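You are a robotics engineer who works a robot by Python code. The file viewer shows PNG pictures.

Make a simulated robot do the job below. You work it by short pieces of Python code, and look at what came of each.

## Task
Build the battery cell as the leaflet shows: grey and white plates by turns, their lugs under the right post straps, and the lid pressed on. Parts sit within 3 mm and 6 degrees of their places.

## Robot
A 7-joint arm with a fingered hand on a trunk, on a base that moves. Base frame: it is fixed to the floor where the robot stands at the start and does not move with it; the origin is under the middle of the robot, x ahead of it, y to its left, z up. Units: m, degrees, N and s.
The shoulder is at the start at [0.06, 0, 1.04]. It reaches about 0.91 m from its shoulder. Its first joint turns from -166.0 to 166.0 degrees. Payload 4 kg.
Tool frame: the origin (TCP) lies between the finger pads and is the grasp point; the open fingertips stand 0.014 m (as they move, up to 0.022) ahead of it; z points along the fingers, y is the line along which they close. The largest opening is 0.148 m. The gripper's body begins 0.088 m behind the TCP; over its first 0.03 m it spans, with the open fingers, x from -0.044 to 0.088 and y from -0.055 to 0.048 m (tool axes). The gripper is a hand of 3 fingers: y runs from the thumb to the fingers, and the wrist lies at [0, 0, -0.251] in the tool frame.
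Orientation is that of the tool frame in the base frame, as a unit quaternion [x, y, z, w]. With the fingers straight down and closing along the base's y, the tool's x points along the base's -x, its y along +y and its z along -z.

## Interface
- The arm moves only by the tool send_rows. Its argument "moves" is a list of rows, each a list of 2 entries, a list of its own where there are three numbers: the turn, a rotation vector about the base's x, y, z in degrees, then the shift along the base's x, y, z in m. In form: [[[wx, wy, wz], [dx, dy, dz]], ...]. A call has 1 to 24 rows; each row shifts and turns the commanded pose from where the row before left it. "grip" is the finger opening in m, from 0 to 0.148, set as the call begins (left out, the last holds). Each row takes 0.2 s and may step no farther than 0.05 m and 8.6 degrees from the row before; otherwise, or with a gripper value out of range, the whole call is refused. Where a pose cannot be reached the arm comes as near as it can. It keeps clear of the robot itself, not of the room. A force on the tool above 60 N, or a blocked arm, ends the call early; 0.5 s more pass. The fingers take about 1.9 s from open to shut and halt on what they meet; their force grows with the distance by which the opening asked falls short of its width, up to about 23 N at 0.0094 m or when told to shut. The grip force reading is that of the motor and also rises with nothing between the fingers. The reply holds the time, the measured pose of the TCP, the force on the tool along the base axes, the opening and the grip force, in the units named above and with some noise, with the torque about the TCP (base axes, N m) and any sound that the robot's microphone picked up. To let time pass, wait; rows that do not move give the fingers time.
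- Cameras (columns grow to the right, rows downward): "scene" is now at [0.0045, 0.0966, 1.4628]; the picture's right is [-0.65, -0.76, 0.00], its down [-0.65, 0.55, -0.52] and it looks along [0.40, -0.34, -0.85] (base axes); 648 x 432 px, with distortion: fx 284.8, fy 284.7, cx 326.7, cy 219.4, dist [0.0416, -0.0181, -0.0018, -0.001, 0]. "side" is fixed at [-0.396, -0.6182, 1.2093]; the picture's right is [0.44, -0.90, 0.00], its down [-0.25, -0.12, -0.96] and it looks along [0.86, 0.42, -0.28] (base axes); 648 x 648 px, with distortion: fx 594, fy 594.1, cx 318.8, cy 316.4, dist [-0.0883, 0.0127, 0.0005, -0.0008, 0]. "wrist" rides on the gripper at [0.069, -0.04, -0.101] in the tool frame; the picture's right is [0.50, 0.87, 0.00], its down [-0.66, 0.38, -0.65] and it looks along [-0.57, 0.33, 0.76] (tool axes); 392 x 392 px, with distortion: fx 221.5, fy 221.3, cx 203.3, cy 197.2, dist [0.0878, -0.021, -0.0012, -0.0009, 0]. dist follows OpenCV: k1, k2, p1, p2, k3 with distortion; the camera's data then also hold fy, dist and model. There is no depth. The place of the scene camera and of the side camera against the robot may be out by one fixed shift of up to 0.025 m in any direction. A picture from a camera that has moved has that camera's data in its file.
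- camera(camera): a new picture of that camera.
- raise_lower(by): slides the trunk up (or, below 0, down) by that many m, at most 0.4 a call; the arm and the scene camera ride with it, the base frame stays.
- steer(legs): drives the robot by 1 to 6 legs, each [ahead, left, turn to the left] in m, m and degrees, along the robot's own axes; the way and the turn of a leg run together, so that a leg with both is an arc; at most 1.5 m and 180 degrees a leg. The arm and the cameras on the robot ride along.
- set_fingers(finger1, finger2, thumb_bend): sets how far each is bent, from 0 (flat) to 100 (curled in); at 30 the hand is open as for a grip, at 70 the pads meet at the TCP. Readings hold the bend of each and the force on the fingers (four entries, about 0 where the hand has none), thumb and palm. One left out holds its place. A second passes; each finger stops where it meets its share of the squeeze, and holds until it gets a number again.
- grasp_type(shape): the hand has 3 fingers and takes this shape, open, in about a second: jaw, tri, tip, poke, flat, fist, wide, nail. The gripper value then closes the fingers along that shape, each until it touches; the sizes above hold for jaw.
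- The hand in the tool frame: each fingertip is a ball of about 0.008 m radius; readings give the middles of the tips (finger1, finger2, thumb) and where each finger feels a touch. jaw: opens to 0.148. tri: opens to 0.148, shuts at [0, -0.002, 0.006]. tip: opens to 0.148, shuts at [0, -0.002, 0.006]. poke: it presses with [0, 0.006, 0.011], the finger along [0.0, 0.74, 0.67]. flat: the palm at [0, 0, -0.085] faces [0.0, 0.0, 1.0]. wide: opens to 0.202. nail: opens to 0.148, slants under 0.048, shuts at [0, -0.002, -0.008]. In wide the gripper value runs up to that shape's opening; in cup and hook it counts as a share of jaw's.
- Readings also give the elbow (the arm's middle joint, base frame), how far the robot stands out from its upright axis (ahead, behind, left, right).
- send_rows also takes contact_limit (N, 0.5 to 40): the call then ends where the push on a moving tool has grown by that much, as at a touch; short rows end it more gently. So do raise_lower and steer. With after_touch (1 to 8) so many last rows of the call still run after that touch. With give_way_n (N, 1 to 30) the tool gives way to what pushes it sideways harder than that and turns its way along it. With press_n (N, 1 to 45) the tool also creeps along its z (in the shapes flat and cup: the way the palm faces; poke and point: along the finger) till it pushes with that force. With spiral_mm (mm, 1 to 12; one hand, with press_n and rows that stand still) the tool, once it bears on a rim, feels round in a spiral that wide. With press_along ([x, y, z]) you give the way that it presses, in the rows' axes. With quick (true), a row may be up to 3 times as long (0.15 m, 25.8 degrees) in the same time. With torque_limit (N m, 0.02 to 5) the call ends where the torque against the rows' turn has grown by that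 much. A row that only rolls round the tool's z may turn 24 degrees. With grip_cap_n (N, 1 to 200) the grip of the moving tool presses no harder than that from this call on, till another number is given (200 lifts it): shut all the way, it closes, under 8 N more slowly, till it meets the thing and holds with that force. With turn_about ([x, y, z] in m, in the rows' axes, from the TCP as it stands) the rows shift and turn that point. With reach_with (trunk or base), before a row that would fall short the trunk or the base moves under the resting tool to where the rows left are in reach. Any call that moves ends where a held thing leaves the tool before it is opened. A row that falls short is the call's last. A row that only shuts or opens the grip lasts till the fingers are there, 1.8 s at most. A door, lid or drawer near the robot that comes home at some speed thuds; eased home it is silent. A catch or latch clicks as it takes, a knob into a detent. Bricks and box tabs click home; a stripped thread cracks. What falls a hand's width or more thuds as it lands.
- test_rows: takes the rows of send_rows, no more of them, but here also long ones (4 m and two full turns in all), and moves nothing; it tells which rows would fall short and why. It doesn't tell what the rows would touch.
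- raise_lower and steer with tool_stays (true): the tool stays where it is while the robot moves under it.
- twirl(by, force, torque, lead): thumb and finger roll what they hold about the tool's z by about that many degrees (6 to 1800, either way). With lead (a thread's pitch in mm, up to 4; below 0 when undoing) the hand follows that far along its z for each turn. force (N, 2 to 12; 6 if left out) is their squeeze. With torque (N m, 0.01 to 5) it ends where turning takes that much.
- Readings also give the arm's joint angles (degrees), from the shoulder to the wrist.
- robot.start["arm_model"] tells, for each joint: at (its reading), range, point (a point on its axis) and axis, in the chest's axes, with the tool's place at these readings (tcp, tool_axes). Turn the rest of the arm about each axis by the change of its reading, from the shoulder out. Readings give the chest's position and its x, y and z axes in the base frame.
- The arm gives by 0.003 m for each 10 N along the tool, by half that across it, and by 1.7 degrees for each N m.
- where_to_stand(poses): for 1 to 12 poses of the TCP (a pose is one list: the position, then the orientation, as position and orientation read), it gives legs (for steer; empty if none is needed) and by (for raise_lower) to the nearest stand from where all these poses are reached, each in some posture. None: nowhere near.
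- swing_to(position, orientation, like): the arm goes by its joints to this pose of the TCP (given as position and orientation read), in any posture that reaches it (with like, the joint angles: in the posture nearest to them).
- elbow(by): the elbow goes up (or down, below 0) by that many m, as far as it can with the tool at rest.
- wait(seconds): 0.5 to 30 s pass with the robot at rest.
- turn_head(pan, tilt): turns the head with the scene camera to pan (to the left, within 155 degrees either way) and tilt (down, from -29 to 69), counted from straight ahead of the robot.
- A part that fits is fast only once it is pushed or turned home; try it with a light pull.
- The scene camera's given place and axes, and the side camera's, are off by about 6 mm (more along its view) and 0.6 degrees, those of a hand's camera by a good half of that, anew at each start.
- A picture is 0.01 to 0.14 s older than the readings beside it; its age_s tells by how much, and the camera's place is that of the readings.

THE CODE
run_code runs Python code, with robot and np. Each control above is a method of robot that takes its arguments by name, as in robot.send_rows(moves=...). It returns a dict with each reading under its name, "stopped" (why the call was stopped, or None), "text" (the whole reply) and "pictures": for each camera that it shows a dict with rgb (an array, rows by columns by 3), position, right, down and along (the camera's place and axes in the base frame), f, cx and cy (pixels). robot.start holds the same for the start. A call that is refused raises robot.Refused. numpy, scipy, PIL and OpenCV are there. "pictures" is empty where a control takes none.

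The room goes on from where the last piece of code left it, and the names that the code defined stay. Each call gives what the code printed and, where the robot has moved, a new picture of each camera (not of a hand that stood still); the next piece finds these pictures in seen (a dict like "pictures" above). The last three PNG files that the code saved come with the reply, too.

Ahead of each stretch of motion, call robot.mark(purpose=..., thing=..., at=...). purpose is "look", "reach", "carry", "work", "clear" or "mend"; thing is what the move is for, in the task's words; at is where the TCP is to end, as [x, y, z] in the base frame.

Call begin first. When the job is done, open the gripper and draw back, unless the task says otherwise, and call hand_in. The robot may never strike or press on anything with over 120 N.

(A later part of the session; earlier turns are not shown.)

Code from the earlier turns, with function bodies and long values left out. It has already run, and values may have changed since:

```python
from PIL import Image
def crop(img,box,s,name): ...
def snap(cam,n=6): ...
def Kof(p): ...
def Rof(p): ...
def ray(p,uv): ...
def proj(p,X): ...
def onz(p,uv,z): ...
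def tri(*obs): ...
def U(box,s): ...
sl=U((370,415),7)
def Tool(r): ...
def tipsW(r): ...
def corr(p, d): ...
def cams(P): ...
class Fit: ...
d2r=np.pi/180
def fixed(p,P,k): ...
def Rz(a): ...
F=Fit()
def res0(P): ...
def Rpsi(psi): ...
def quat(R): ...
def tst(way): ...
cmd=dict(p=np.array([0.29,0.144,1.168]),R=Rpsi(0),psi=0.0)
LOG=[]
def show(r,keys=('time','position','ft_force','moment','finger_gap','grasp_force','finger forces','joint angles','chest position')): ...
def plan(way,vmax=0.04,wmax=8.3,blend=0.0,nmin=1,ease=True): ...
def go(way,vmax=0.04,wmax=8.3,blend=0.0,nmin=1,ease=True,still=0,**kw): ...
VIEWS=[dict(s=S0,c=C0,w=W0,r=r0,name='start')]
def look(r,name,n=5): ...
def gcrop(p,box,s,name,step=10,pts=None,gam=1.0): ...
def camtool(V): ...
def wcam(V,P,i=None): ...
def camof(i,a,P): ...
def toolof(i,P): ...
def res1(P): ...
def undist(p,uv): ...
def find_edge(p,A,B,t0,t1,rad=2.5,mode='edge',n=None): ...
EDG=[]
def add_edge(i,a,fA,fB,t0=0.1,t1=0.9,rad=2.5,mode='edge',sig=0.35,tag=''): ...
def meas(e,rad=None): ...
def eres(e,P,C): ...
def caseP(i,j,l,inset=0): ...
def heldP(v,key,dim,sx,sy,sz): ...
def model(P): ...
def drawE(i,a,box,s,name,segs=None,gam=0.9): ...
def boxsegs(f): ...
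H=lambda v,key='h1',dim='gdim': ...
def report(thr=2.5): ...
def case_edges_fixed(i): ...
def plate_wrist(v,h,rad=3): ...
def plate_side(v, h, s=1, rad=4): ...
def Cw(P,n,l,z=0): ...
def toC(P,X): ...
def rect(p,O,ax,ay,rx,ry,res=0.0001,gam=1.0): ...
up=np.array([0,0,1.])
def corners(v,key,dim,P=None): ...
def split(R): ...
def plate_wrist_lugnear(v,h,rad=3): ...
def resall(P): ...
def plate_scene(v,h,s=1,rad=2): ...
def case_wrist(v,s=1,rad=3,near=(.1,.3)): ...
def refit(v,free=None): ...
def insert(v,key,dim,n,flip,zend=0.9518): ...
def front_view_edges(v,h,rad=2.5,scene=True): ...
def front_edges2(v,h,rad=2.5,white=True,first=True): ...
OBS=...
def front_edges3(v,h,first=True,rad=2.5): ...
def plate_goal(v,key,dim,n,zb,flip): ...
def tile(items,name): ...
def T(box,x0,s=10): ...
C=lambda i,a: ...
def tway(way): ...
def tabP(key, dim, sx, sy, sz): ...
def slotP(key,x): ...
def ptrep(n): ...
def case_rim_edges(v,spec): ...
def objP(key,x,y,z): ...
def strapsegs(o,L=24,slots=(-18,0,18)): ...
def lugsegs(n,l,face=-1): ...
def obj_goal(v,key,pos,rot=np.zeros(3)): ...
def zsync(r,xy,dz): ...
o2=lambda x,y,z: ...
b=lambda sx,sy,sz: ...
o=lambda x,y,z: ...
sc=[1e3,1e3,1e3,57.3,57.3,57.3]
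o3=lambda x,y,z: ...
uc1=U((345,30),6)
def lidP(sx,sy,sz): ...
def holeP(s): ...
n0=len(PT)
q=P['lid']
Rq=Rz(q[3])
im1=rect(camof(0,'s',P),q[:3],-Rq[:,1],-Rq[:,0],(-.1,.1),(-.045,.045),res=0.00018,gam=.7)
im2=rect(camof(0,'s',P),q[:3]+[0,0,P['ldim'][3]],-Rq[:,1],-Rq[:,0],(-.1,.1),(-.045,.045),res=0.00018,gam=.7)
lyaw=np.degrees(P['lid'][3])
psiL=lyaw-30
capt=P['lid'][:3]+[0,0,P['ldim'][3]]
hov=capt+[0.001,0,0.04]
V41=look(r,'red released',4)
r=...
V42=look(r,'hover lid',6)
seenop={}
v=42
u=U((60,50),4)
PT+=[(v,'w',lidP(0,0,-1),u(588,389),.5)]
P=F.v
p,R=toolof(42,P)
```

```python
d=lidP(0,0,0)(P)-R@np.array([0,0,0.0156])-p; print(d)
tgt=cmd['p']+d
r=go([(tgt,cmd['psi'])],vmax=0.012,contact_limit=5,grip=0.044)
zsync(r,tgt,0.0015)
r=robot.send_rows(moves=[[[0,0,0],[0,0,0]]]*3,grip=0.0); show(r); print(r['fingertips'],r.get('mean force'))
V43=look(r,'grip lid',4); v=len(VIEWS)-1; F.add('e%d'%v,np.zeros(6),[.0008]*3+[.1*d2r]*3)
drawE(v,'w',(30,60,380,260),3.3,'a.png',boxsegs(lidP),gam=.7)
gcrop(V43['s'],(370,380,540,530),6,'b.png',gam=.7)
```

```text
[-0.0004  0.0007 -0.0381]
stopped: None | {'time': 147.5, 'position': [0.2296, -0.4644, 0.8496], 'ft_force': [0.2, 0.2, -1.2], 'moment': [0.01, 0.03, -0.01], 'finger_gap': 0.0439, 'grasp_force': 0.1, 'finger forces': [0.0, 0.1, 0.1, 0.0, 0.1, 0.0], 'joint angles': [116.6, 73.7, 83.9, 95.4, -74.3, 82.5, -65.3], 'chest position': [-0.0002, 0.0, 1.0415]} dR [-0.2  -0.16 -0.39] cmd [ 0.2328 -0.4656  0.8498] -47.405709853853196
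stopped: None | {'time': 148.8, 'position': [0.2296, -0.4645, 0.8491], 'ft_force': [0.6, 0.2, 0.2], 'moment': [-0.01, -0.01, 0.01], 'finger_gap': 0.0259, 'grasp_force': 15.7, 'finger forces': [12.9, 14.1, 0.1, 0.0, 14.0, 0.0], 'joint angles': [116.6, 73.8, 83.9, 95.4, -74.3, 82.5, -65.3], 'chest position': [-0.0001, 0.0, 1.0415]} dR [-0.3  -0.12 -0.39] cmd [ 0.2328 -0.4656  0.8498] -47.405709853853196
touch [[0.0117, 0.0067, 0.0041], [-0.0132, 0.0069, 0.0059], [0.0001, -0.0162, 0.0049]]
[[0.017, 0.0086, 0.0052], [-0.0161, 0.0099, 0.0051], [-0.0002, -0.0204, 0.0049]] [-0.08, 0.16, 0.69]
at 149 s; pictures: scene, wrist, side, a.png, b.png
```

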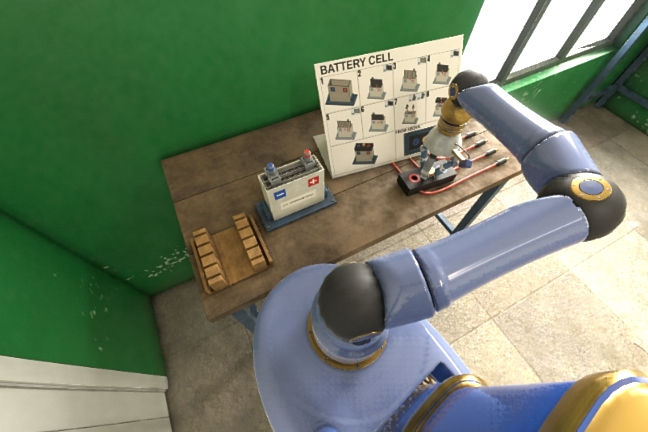

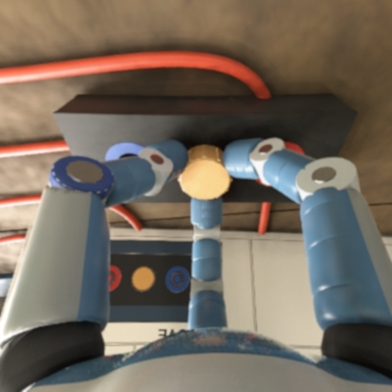

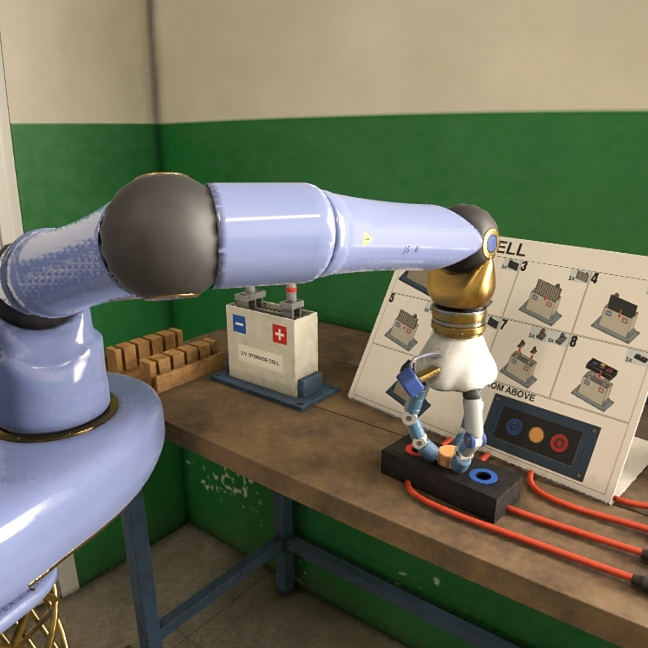

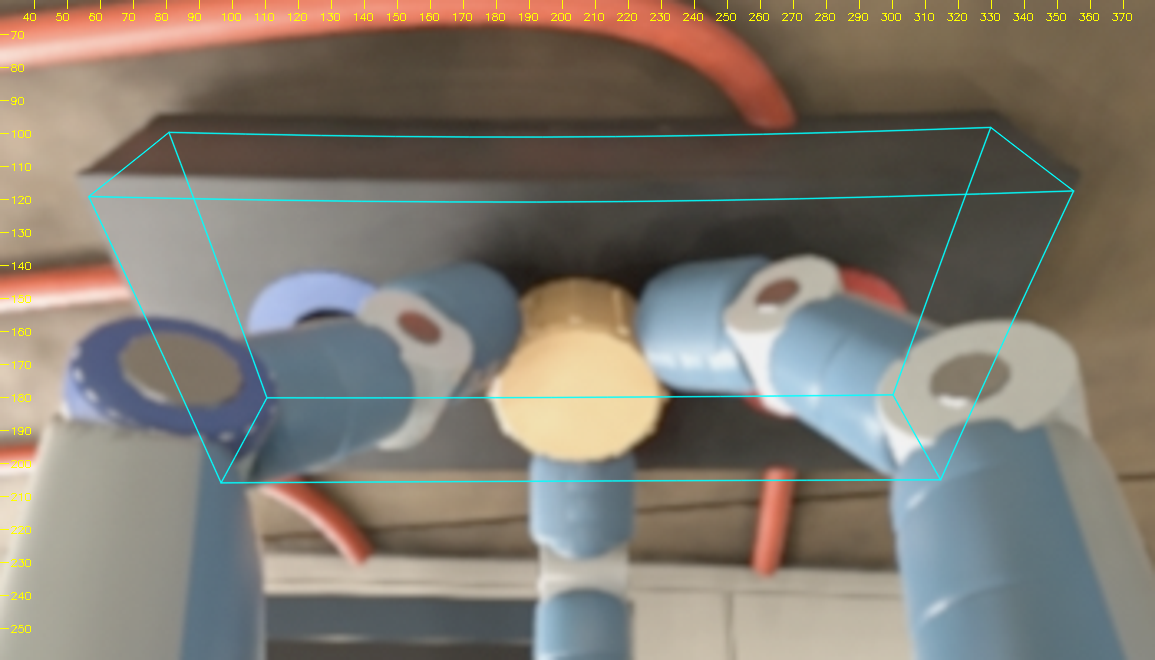

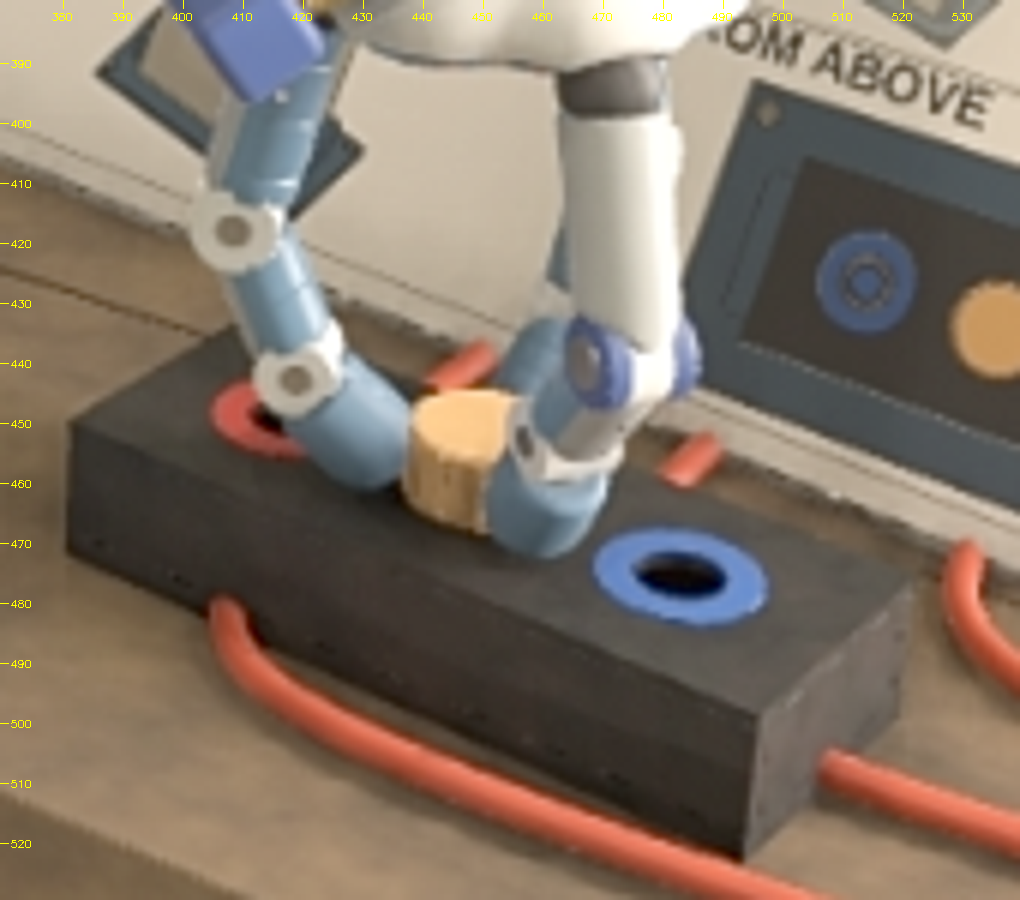

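```python
P=F.v; cyaw=np.degrees(P['case'][3])
dpsi=cyaw-180-np.degrees(P['lid'][3]); print(dpsi)
tgt=Cw(P,0,0,0.032+0.0467)+[0.001,0,0.001]
robot.mark(purpose='carry',thing='lid',at=Cw(P,0,0,0.04).tolist())
a1=cmd['p']+[0,0,0.05]
a2=cmd['p']+[0.02,0.06,0]; a2[2]=1.02
a3=tgt.copy(); a3[2]=1.058
ps=cmd['psi']
r=go([(a1,ps),(a2,ps+dpsi*.27),(a3,ps+dpsi),(tgt,ps+dpsi)],vmax=0.02,blend=0.8,still=2)
print(r.get('mean force'))
V44=look(r,'hover lid on case',6); v=len(VIEWS)-1; F.add('e%d'%v,np.zeros(6),[.0008]*3+[.1*d2r]*3)
F.add('L1',[0,0,0.063,0,0,0],[.01,.01,.01,.05,.05,.1])
def lidC(key):
    def mk(sx,sy,sz):
        def f(P):
            a,b_,hh,ch=P['ldim']; return objP(key,sx*a/2,sy*b_/2,-hh*sz if sz>=0 else -sz*ch)(P)
        return f
    return mk
Lc=lidC('L1');S=boxsegs(Lc)+boxsegs(caseP)
drawE(v,'w',(30,20,380,260),3.3,'a.png',S,gam=.7);drawE(v,'s',(210,230,335,340),9,'b.png',S,gam=.7);drawE(v,'c',(240,120,340,210),10,'c.png',S,gam=.7)
```

```text
-174.65292003311868
stopped: None | {'time': 155.7, 'position': [0.4042, -0.117, 1.0137], 'ft_force': [-0.3, 0.0, -0.8], 'moment': [0.02, 0.0, -0.01], 'finger_gap': 0.0261, 'grasp_force': 22.8, 'finger forces': [18.3, 22.2, 0.1, 0.0, 23.5, 0.0], 'joint angles': [87.2, 11.6, 75.7, 112.4, -12.1, 65.3, 125.3], 'chest position': [0.0005, 0.0003, 1.0399]} dR [ 0.21 -0.08  0.12] cmd [ 0.406  -0.1175  1.016 ] -222.05862988697186
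touch [[0.0126, 0.0068, 0.005], [-0.0148, 0.0063, 0.0056], [0.0003, -0.0159, 0.0054]]
[0.04, 0.27, -0.86]
at 156 s; pictures: scene, wrist, side, a.png, b.png, c.png
```

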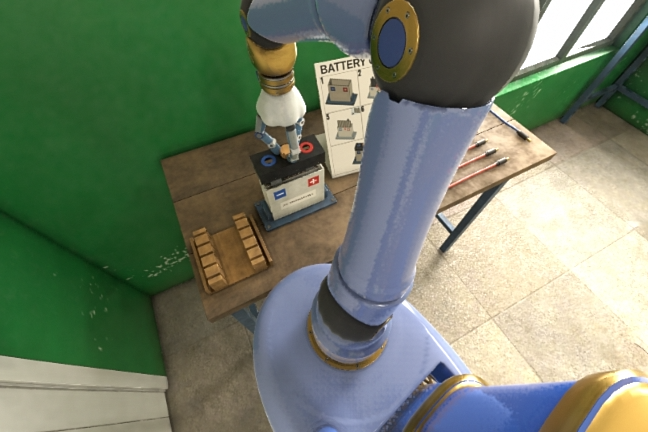

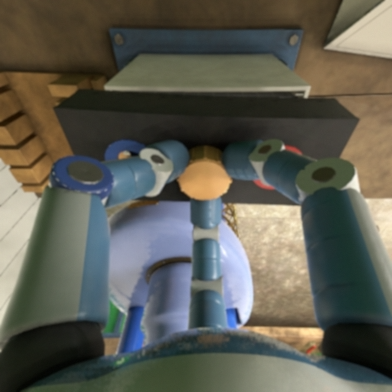

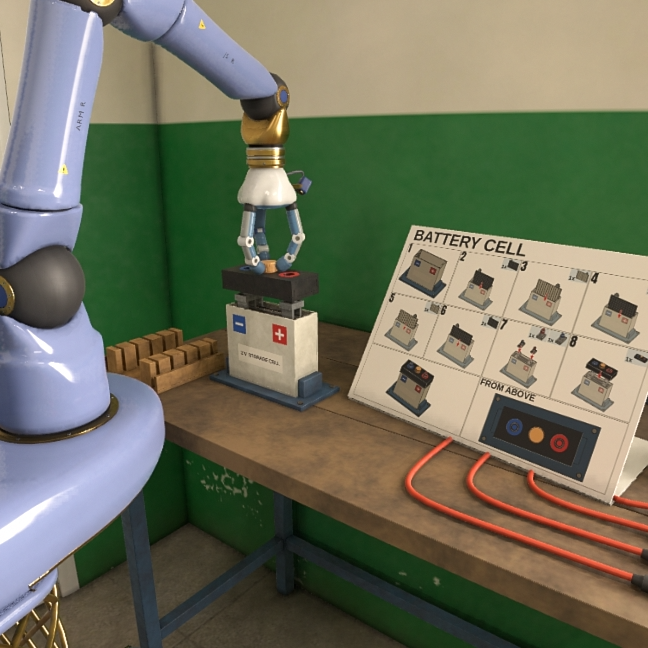

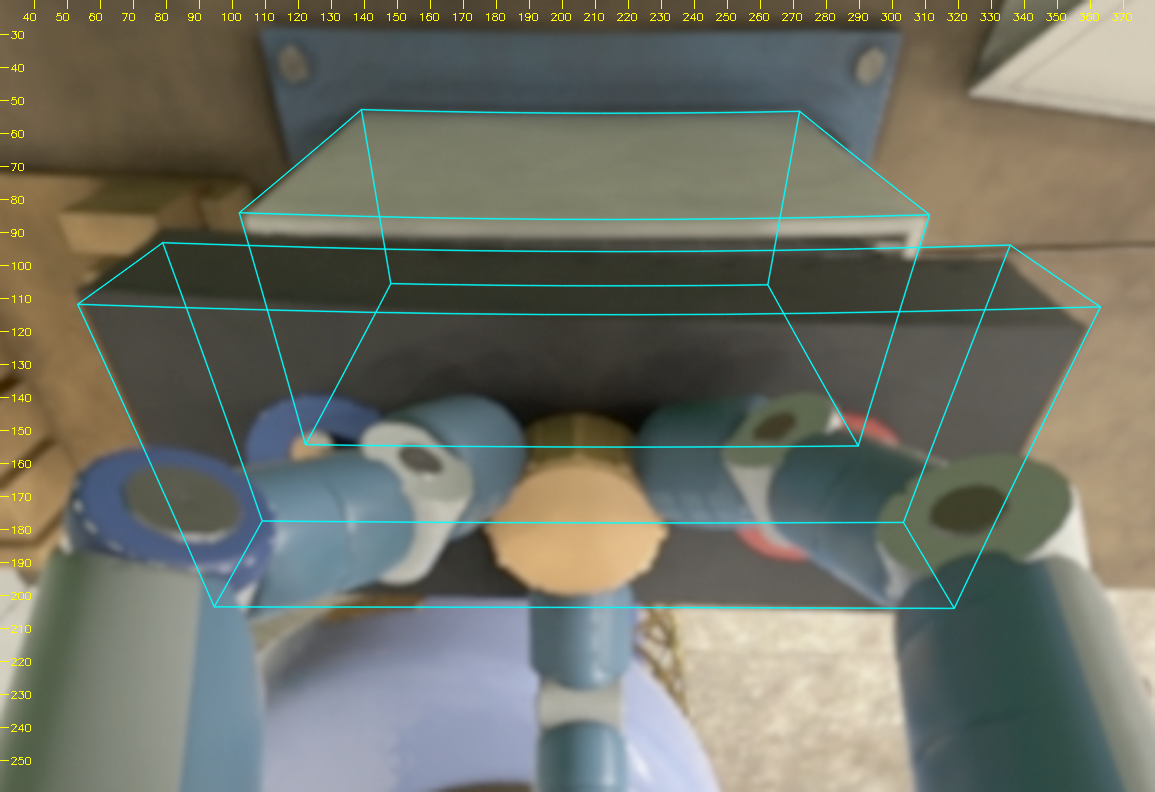

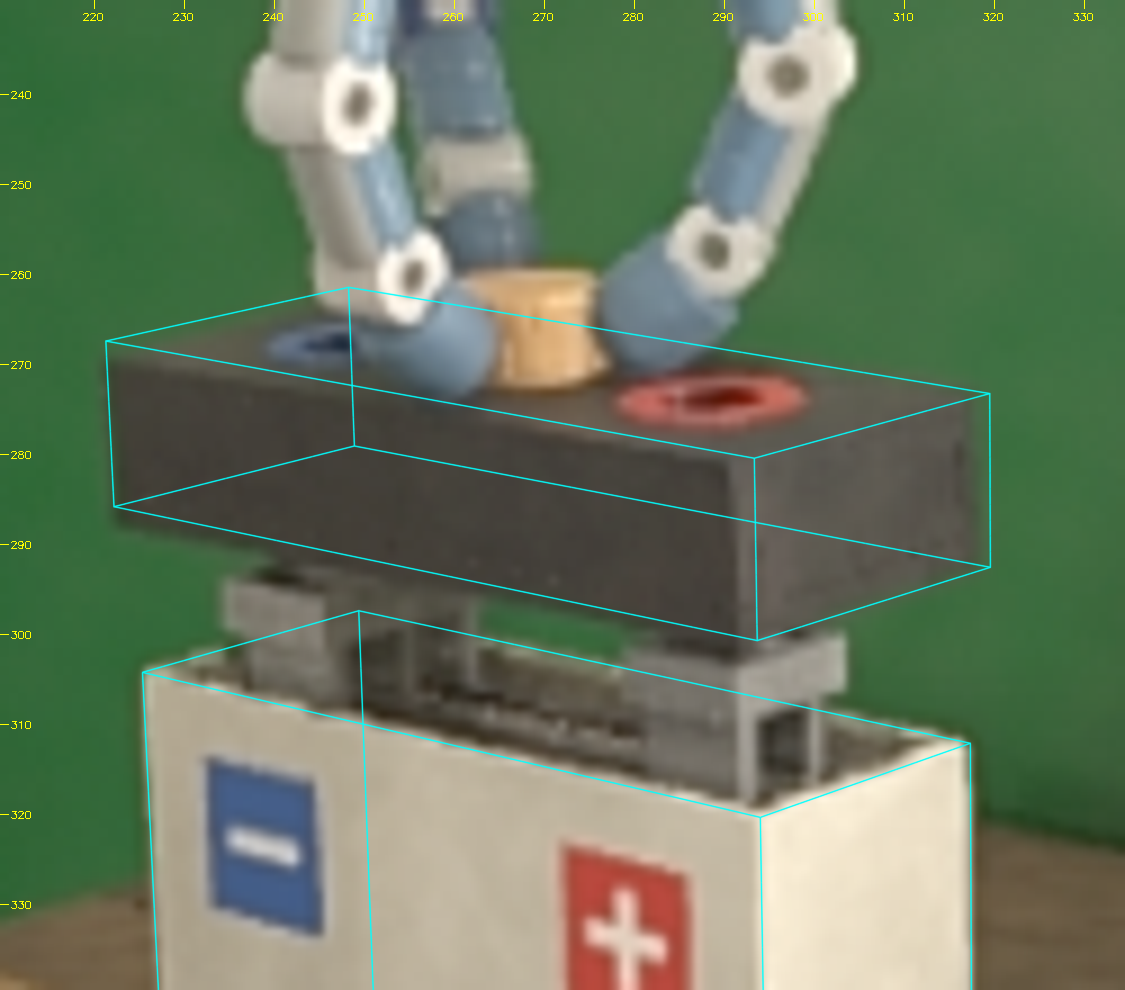

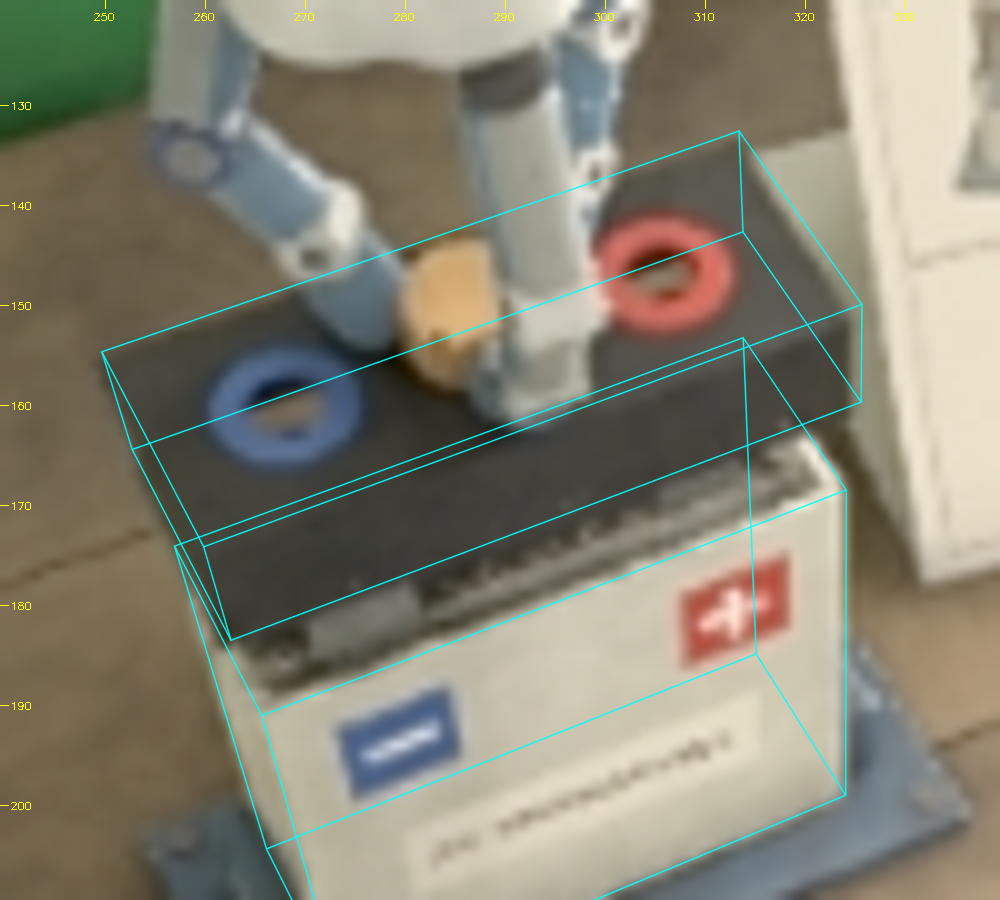

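```python
v=44
F.v['L1']=np.array([0,0.0005,0.0612,0,0,-2.6*d2r])
def lid_edges(v,L,rad=3,low=False):
    add_edge(v,'w',L(1,1,0),L(1,-1,0),.1,.9,rad=rad,tag='L rear top')
    add_edge(v,'w',L(1,1,1),L(1,-1,1),*((.12,.9) if not low else (.15,.85)),rad=rad,tag='L rear bot')
    add_edge(v,'w',L(1,1,0),L(-1,1,0),.05,.35,rad=rad,tag='L left');add_edge(v,'w',L(1,-1,0),L(-1,-1,0),.05,.35,rad=rad,tag='L right')
    add_edge(v,'w',L(-1,1,0),L(-1,-1,0),.3,.42,rad=rad,tag='L front a');add_edge(v,'w',L(-1,1,0),L(-1,-1,0),.62,.85,rad=rad,tag='L front b')
    add_edge(v,'s',L(-1,1,0),L(-1,1,1),rad=2,tag='L FLv');add_edge(v,'s',L(1,-1,0),L(1,-1,1),rad=2,tag='L BRv')
    add_edge(v,'s',L(-1,1,1),L(-1,-1,1),*((.02,.17) if not low else (.15,.9)),rad=2,tag='L fb');add_edge(v,'s',L(-1,-1,1),L(1,-1,1),.5,.95,rad=2,tag='L rb')
    add_edge(v,'s',L(1,1,0),L(1,-1,0),.72,.97,rad=2,tag='L rear top');add_edge(v,'s',L(-1,1,0),L(1,1,0),.05,.6,rad=2,tag='L left top')
def case_rear_edges(v,top=True):
    add_edge(v,'w',caseP(1,1,1),caseP(1,-1,1),rad=2.5,tag='bot');add_edge(v,'w',caseP(1,1,0),caseP(1,1,1),.3,.9,rad=2.5,tag='BLv');add_edge(v,'w',caseP(1,-1,0),caseP(1,-1,1),.3,.9,rad=2.5,tag='BRv')
    if top: add_edge(v,'w',caseP(1,1,0,1),caseP(1,-1,0,1),.45,.85,rad=2,tag='rim in')
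lid_edges(v,Lc,4);case_rear_edges(v)
uw=U((30,20),3.3);uc=U((240,120),10);us=U((210,230),9)
OBS+=[(v,'w','screw BL',uw(292,64),.6),(v,'w','screw BR',uw(870,66),.6)]
PT+=[(v,'c',objP('L1',0,.045,0.0005),uc(285,407),.3),(v,'c',objP('L1',0,-.045,0.0005),uc(662,273),.3),(v,'s',objP('L1',0,-.045,0.0005),us(712,399),.3)]
refit(v,['L1','e44']);ptrep(3);print(F.v['L1']*sc,F.sd['L1']*sc,F.v['e44'])
S=boxsegs(Lc)
drawE(v,'w',(30,20,380,260),3.3,'a.png',gam=.7);drawE(v,'s',(210,230,335,340),9,'b.png',S,gam=.7)
```

```text
cost 195.02138044888477 163.06774779822956
edge 29 w rim in [ 0.4 -0.  -0.1 -0.  -0.3  0.1  0.1 -0.2 -0.2 -1.1 -0.8]
edge 44 w L rear bot [ 0.1 -0.5 -1.1  0.4  0.3  0.2 -0.1  0.8 -1.5]
44 c [ 0.2 -0.5]; 44 c [-0.  -0.2]; 44 s [0.  0.3]; 
[-0.0956  2.1173 61.1467 -1.0691 -1.8174 -1.5329] [0.1643 0.2044 0.1767 0.1478 0.1978 0.1414] [ 0.0007  0.0005 -0.0004 -0.0006 -0.0007  0.0007]
at 156 s; pictures: a.png, b.png
```

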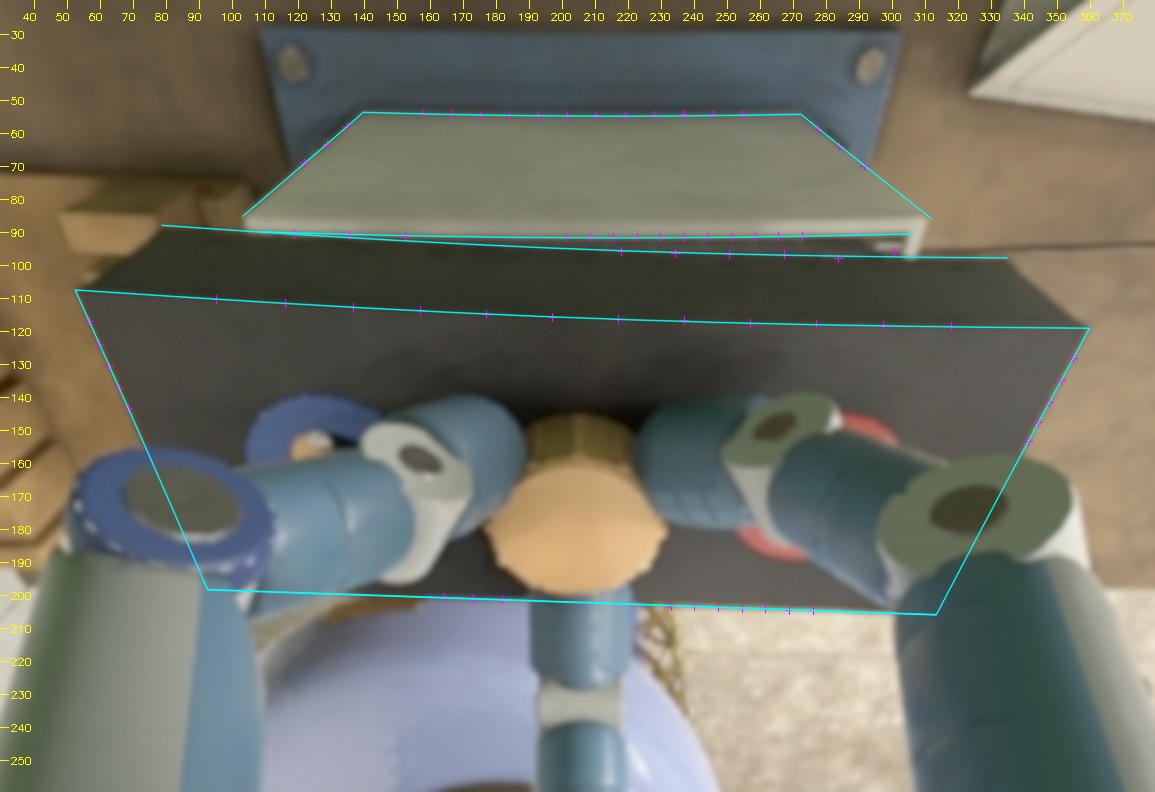

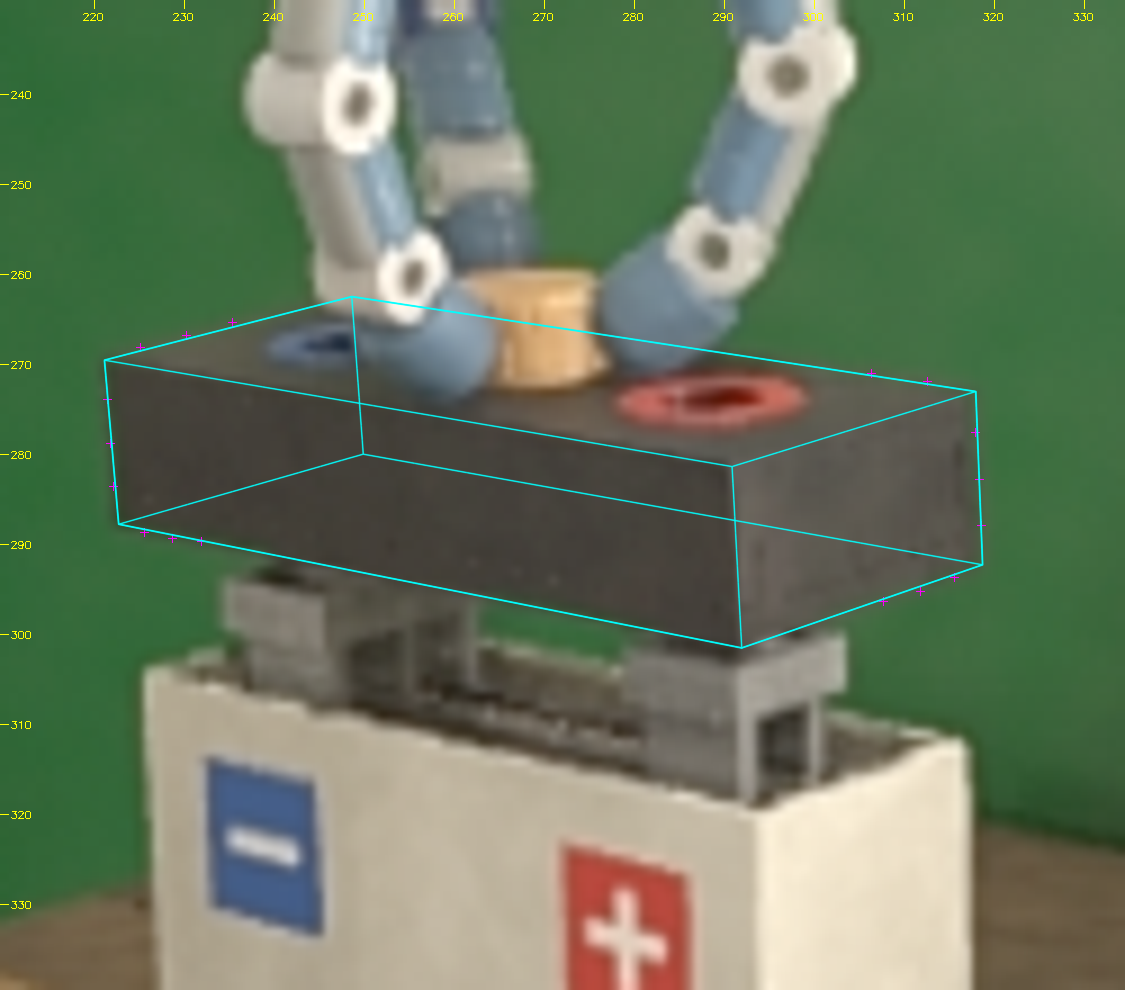

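```python
EDG[:]=[e for e in EDG if not(e['i']==44 and e['tag']=='L rear bot')]
F.solve(resall,['L1','e44']);print(F.v['L1']*sc)
g=obj_goal(44,'L1',[0,0,0.055]); print(g)
e=g[0]-up*0.021
rows1,end=plan([g],nmin=3);cmd.update(end)
rows2,end=plan([(e,g[1],g[2])],vmax=0.004,ease=False);cmd.update(end)
r=robot.send_rows(moves=rows1+rows2+[[[0,0,0],[0,0,0]]]*2,contact_limit=5); show(r); print(r.get('mean force')); zsync(r,e,0.001)
V45=look(r,'lid near rim',6); v=len(VIEWS)-1; F.add('e%d'%v,np.zeros(6),[.0008]*3+[.1*d2r]*3)
F.add('L2',[0,0,0.034,0,0,0],[.01,.01,.01,.05,.05,.1]); L2=lidC('L2')
lid_edges(v,L2,3,low=True);case_rear_edges(v,False)
refit(v,['L2','e%d'%v]);print(F.v['L2']*sc,F.sd['L2']*sc,F.v['e%d'%v])
drawE(v,'w',(30,20,380,260),3.3,'a.png',gam=.7);drawE(v,'s',(210,240,335,350),9,'b.png',gam=.7);drawE(v,'c',(240,125,340,215),10,'c.png',boxsegs(L2),gam=.7)
```

```text
[-0.115   2.1016 61.1542 -1.0778 -1.7683 -1.4866]
(array([ 0.4061, -0.12  ,  1.0099]), np.float64(-220.57193060178798), array([ 1.4023,  1.5235, -0.    ]))
stopped: None | {'time': 158.4, 'position': [0.4049, -0.1204, 0.9885], 'ft_force': [0.5, 1.1, -0.8], 'moment': [0.04, -0.02, 0.01], 'finger_gap': 0.0261, 'grasp_force': 22.8, 'finger forces': [17.2, 22.2, 0.1, 0.0, 24.0, 0.0], 'joint angles': [82.2, 17.5, 72.2, 113.4, -17.1, 64.0, 128.0], 'chest position': [0.0005, 0.0003, 1.04]} dR [ 0.13 -0.01  0.07] cmd [ 0.4061 -0.12    0.9889] -220.57193060178798
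touch [[0.0116, 0.0065, 0.0049], [-0.0135, 0.0057, 0.0067], [0.0004, -0.0161, 0.0051]]
[-0.4, 0.17, -0.73]
cost 192.76861375554034 192.87628075568165
edge 29 w rim in [ 0.4 -0.  -0.1 -0.  -0.3  0.1  0.1 -0.2 -0.2 -1.1 -0.8]
edge 45 s L fb [1.  1.  0.8 0.8 0.6 0.8 0.7]
edge 45 s L rear top [-0.9 -0.9]
edge 45 s L left top [ 1.  -1.3 -1.3]
[ 0.1006 -1.0827 33.5918  0.1339  0.4327  0.1528] [0.2188 0.259  0.3343 0.2452 0.2102 0.179 ] [ 0.0001  0.0001 -0.0027  0.0007 -0.0002 -0.    ]
at 158 s; pictures: scene, wrist, side, a.png, b.png, c.png
```

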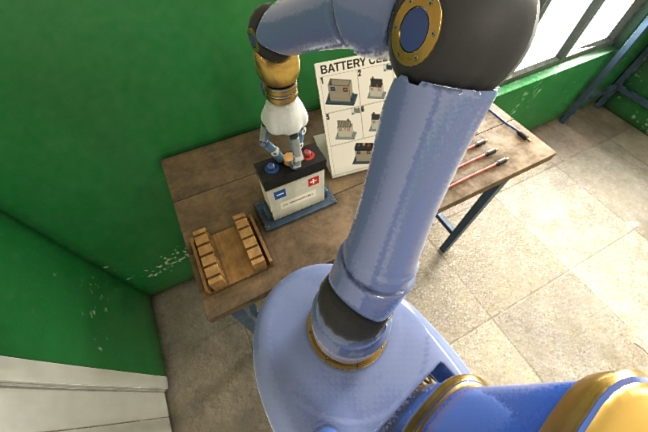

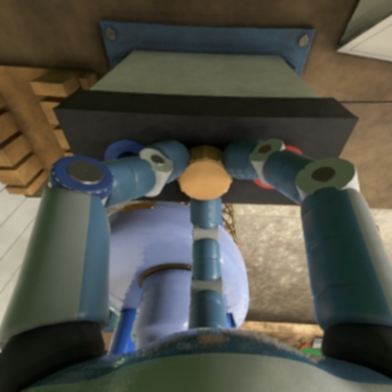

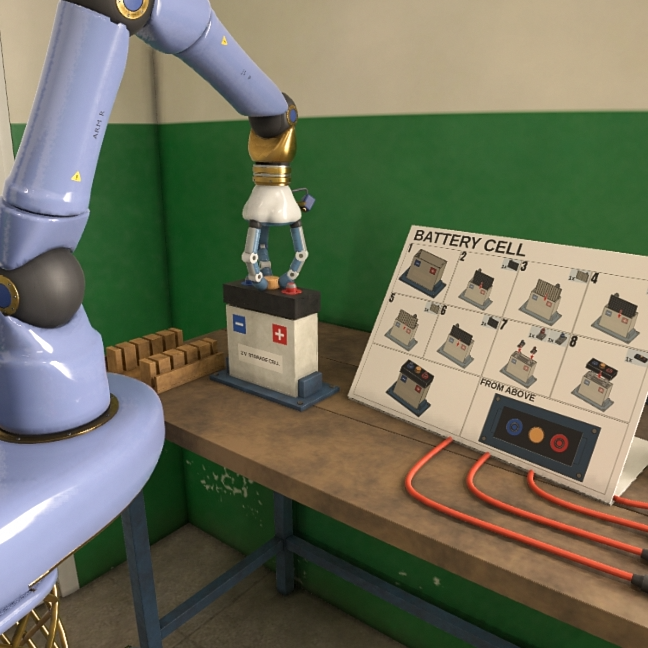

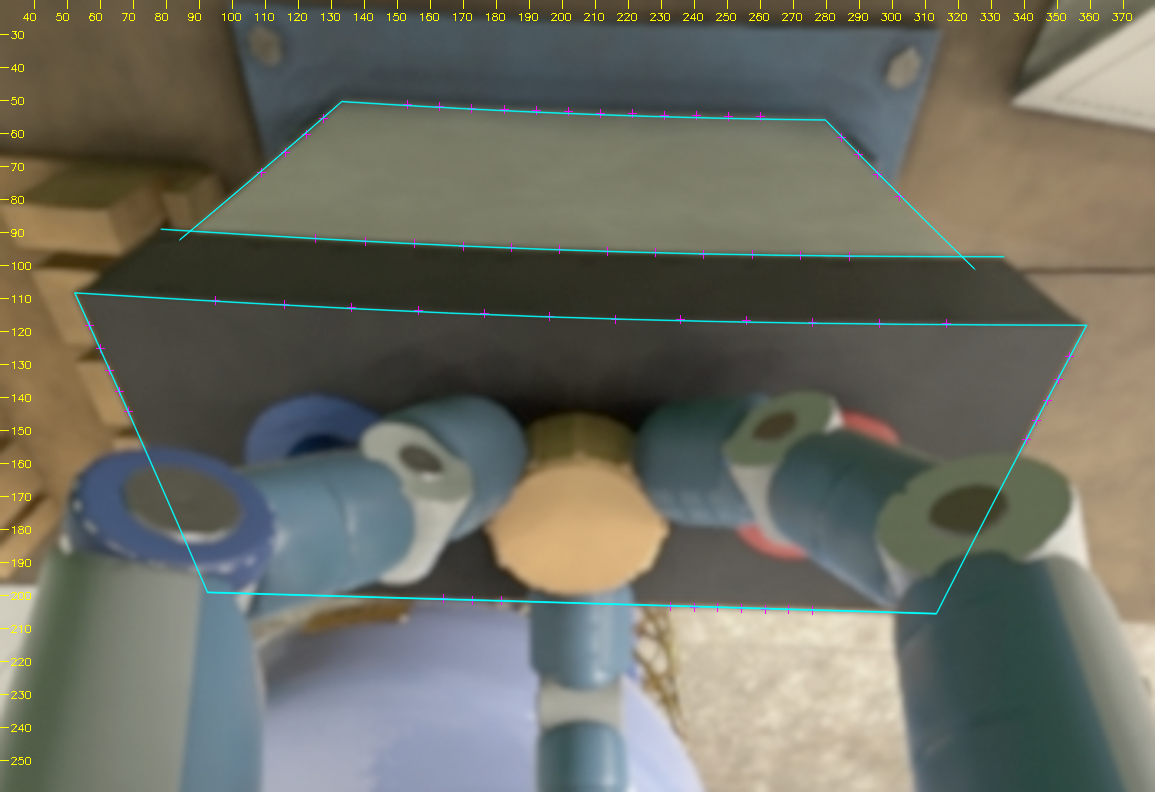

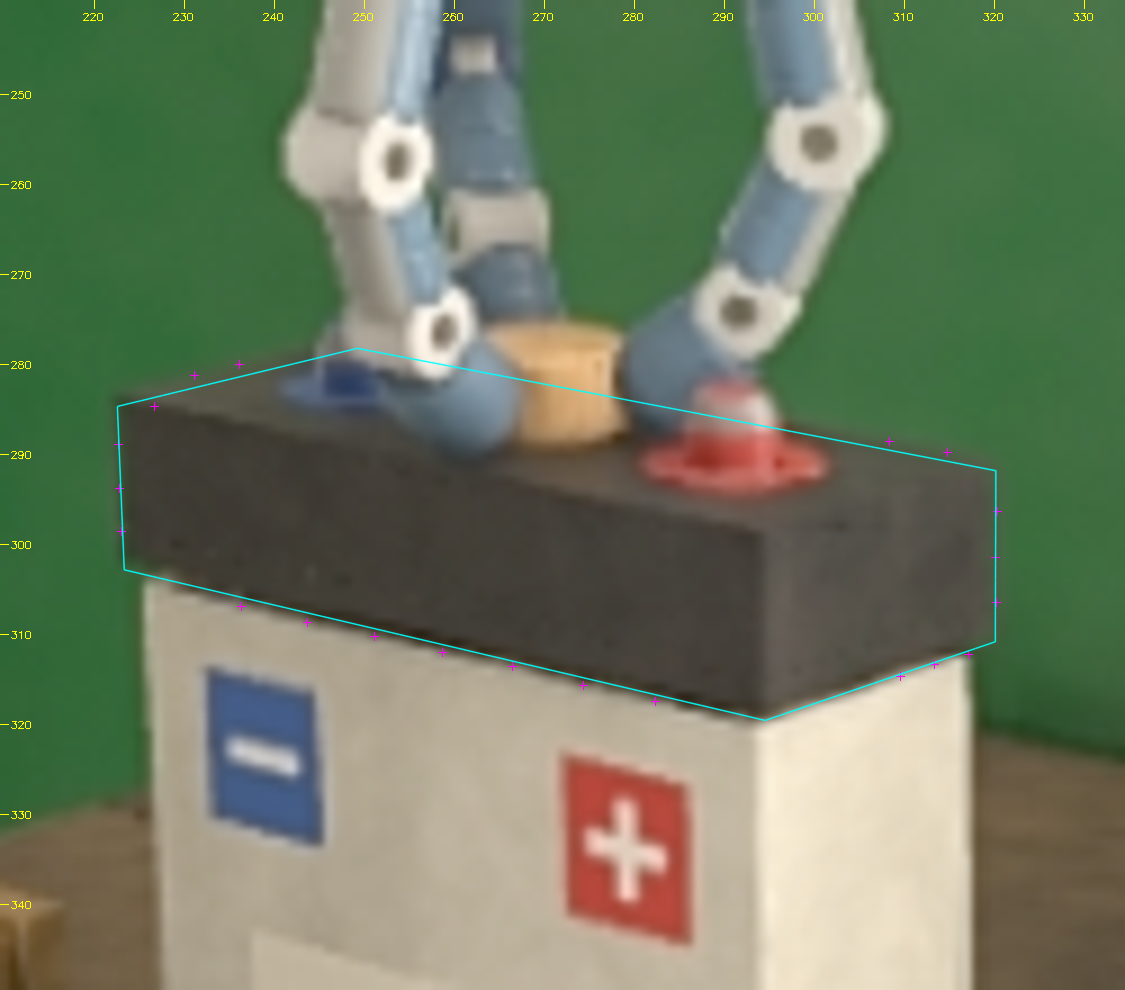

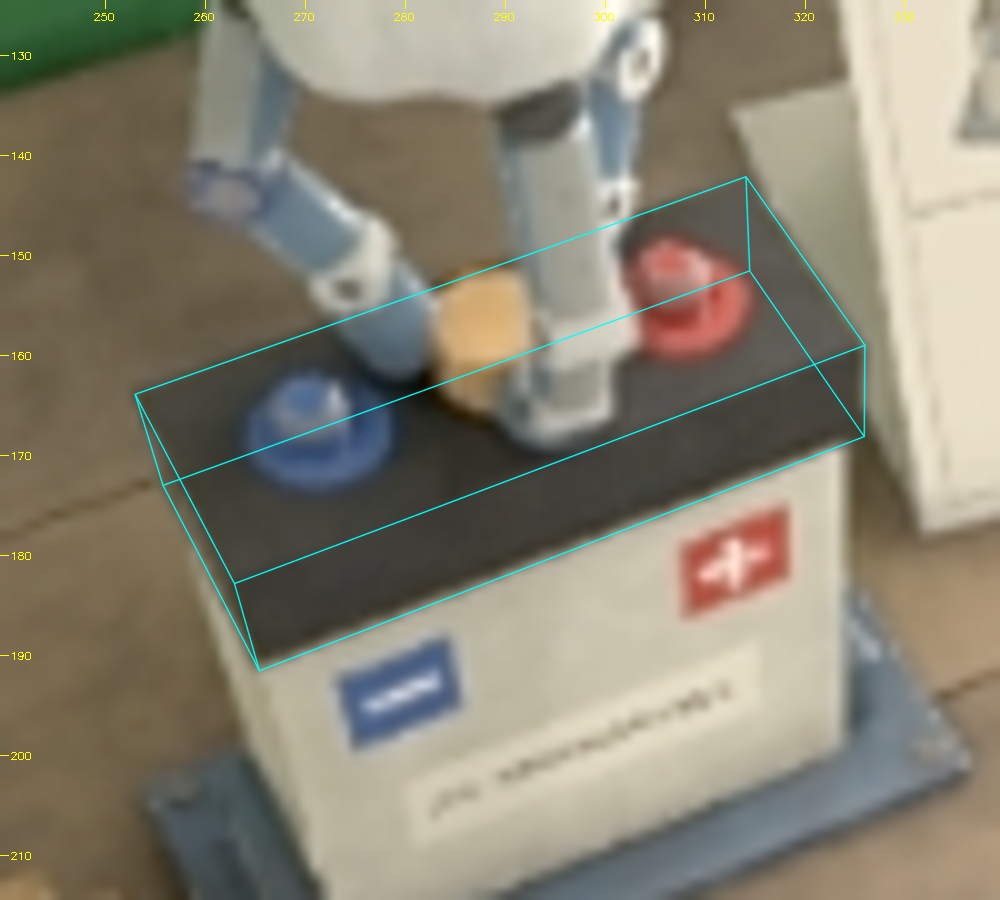

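```python
EDG[:]=[e for e in EDG if not(e['i']==45 and e['tag'] in('L fb','L rb'))]
F.v['L2'][2]=0.035
for e in EDG:
    if e['i']==45: meas(e,2)
uw=U((30,20),3.3)
OBS+=[(45,'w','screw BL',uw(263,45),.7),(45,'w','screw BR',uw(903,68),.6)]
refit(45,['L2','e45']);print(F.v['L2']*sc,F.sd['L2']*sc,F.v['e45'])
```

```text
cost 170.32700292308348 161.23817707434134
edge 29 w rim in [ 0.4 -0.  -0.1 -0.  -0.3  0.1  0.1 -0.2 -0.2 -1.1 -0.8]
[ 0.3333 -1.0675 35.694   0.2054  0.7472  0.0535] [0.2191 0.2614 0.2844 0.2192 0.2123 0.1673] [ 0.0002  0.0002 -0.0007  0.0001  0.0004 -0.0005]
at 158 s; pictures: none, as the robot has not moved
```

```python
g=obj_goal(45,'L2',[0.0,-0.0002,0.034],rot=np.array([0,0.15*d2r,0])); print(g)
e=g[0]-up*0.014
robot.mark(purpose='work',thing='lid',at=e.tolist())
rows1,end=plan([g],nmin=2);cmd.update(end)
rows2,end=plan([(e,g[1],g[2])],vmax=0.0015,ease=False);cmd.update(end)
r=robot.send_rows(moves=rows1+rows2+[[[0,0,0],[0,0,0]]]*2,contact_limit=10); show(r); print(r['text']); zsync(r,e,0.0)
V46=look(r,'lid touch',6); v=len(VIEWS)-1; F.add('e%d'%v,np.zeros(6),[.0008]*3+[.1*d2r]*3)
def lidfit(v,key,z0):
    F.add(key,[0,0,z0,0,0,0],[.01,.01,.01,.05,.05,.1]); L=lidC(key)
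    lid_edges(v,L,4,low=True);case_rear_edges(v,False)
    EDG[:]=[e for e in EDG if not(e['i']==v and e['tag'] in('L fb','L rb'))]
    refit(v,[key,'e%d'%v]);print(F.v[key]*sc,F.v['e%d'%v]); return L
L3=lidfit(v,'L3',r['position'][2]-0.9885+0.0360)
drawE(v,'w',(30,20,380,260),3.3,'a.png',gam=.7);drawE(v,'s',(210,240,335,350),9,'b.png',boxsegs(L3),gam=.7)
```

```text
(array([ 0.4058, -0.119 ,  0.9872]), np.float64(-220.62286503758438), array([1.0782, 0.9811, 0.    ]))
stopped: stopped in row 12: the force on the tool changed by as much as was asked; the commanded pose now lies on the row's line, as far along as the tool got | {'time': 161.3, 'position': [0.4042, -0.1196, 0.9774], 'ft_force': [-0.4, 0.3, 2.3], 'moment': [0.0, 0.01, -0.01], 'finger_gap': 0.0263, 'grasp_force': 23.0, 'finger forces': [17.6, 22.8, 0.0, 0.1, 24.8, 0.0], 'joint angles': [81.1, 17.6, 71.1, 114.9, -17.8, 61.8, 128.7], 'chest position': [0.0003, 0.0003, 1.04]} dR [0.12 0.28 0.13] cmd [ 0.4058 -0.119   0.9732] -220.62286503758438
touch [[0.0116, 0.0066, 0.0046], [-0.0144, 0.007, 0.0061], [-0.0004, -0.0167, 0.0052]]
time: 161.3
position: [0.4042, -0.1196, 0.9774]
orientation: [0.938, -0.346, -0.014, -0.006]
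ft_force: [-0.4, 0.3, 2.3]
moment: [0.0, 0.01, -0.01]
finger_gap: 0.0263
grasp_force: 23.0
shape: jaw
bend: [65.0, 64.0, 62.0]
finger forces: [17.6, 22.8, 0.0, 0.1, 24.8, 0.0]
fingertips: [[0.0157, 0.0092, 0.005], [-0.0171, 0.0106, 0.0063], [-0.0002, -0.0201, 0.0042]]
touch: [[0.0116, 0.0066, 0.0046], [-0.0144, 0.007, 0.0061], [-0.0004, -0.0167, 0.0052]]
joint angles: [81.1, 17.6, 71.1, 114.9, -17.8, 61.8, 128.7]
elbow: [0.1106, -0.1071, 1.3553]
joints allow a turn about the tool's z of: [50.0, -350.0]
trunk travel left (down, up): [-0.475, 0.115]
robot x, y, heading: [0.0007, 0.0012, 0.2]
stands out: [0.515, 0.285, 0.298, 0.261]
chest position: [0.0003, 0.0003, 1.04]
chest axes: [[1.0, 0.0, 0.0001], [0.0, 1.0, 0.0], [-0.0001, 0.0, 1.0]]
head pan, tilt: [-40.2, 58.5]
stopped in row 12: the force on the tool changed by as much as was asked; the commanded pose now lies on the row's line, as far along as the tool got
cost 166.56458110838088 166.9878438440988
edge 29 w rim in [ 0.4 -0.  -0.1 -0.  -0.3  0.1  0.1 -0.2 -0.2 -1.1 -0.8]
[ 0.1254 -0.2238 25.6579 -0.0221  0.0619  0.1176] [ 0.001   0.0006  0.0002 -0.     -0.0007  0.001 ]
at 161 s; pictures: scene, wrist, side, a.png, b.png
```

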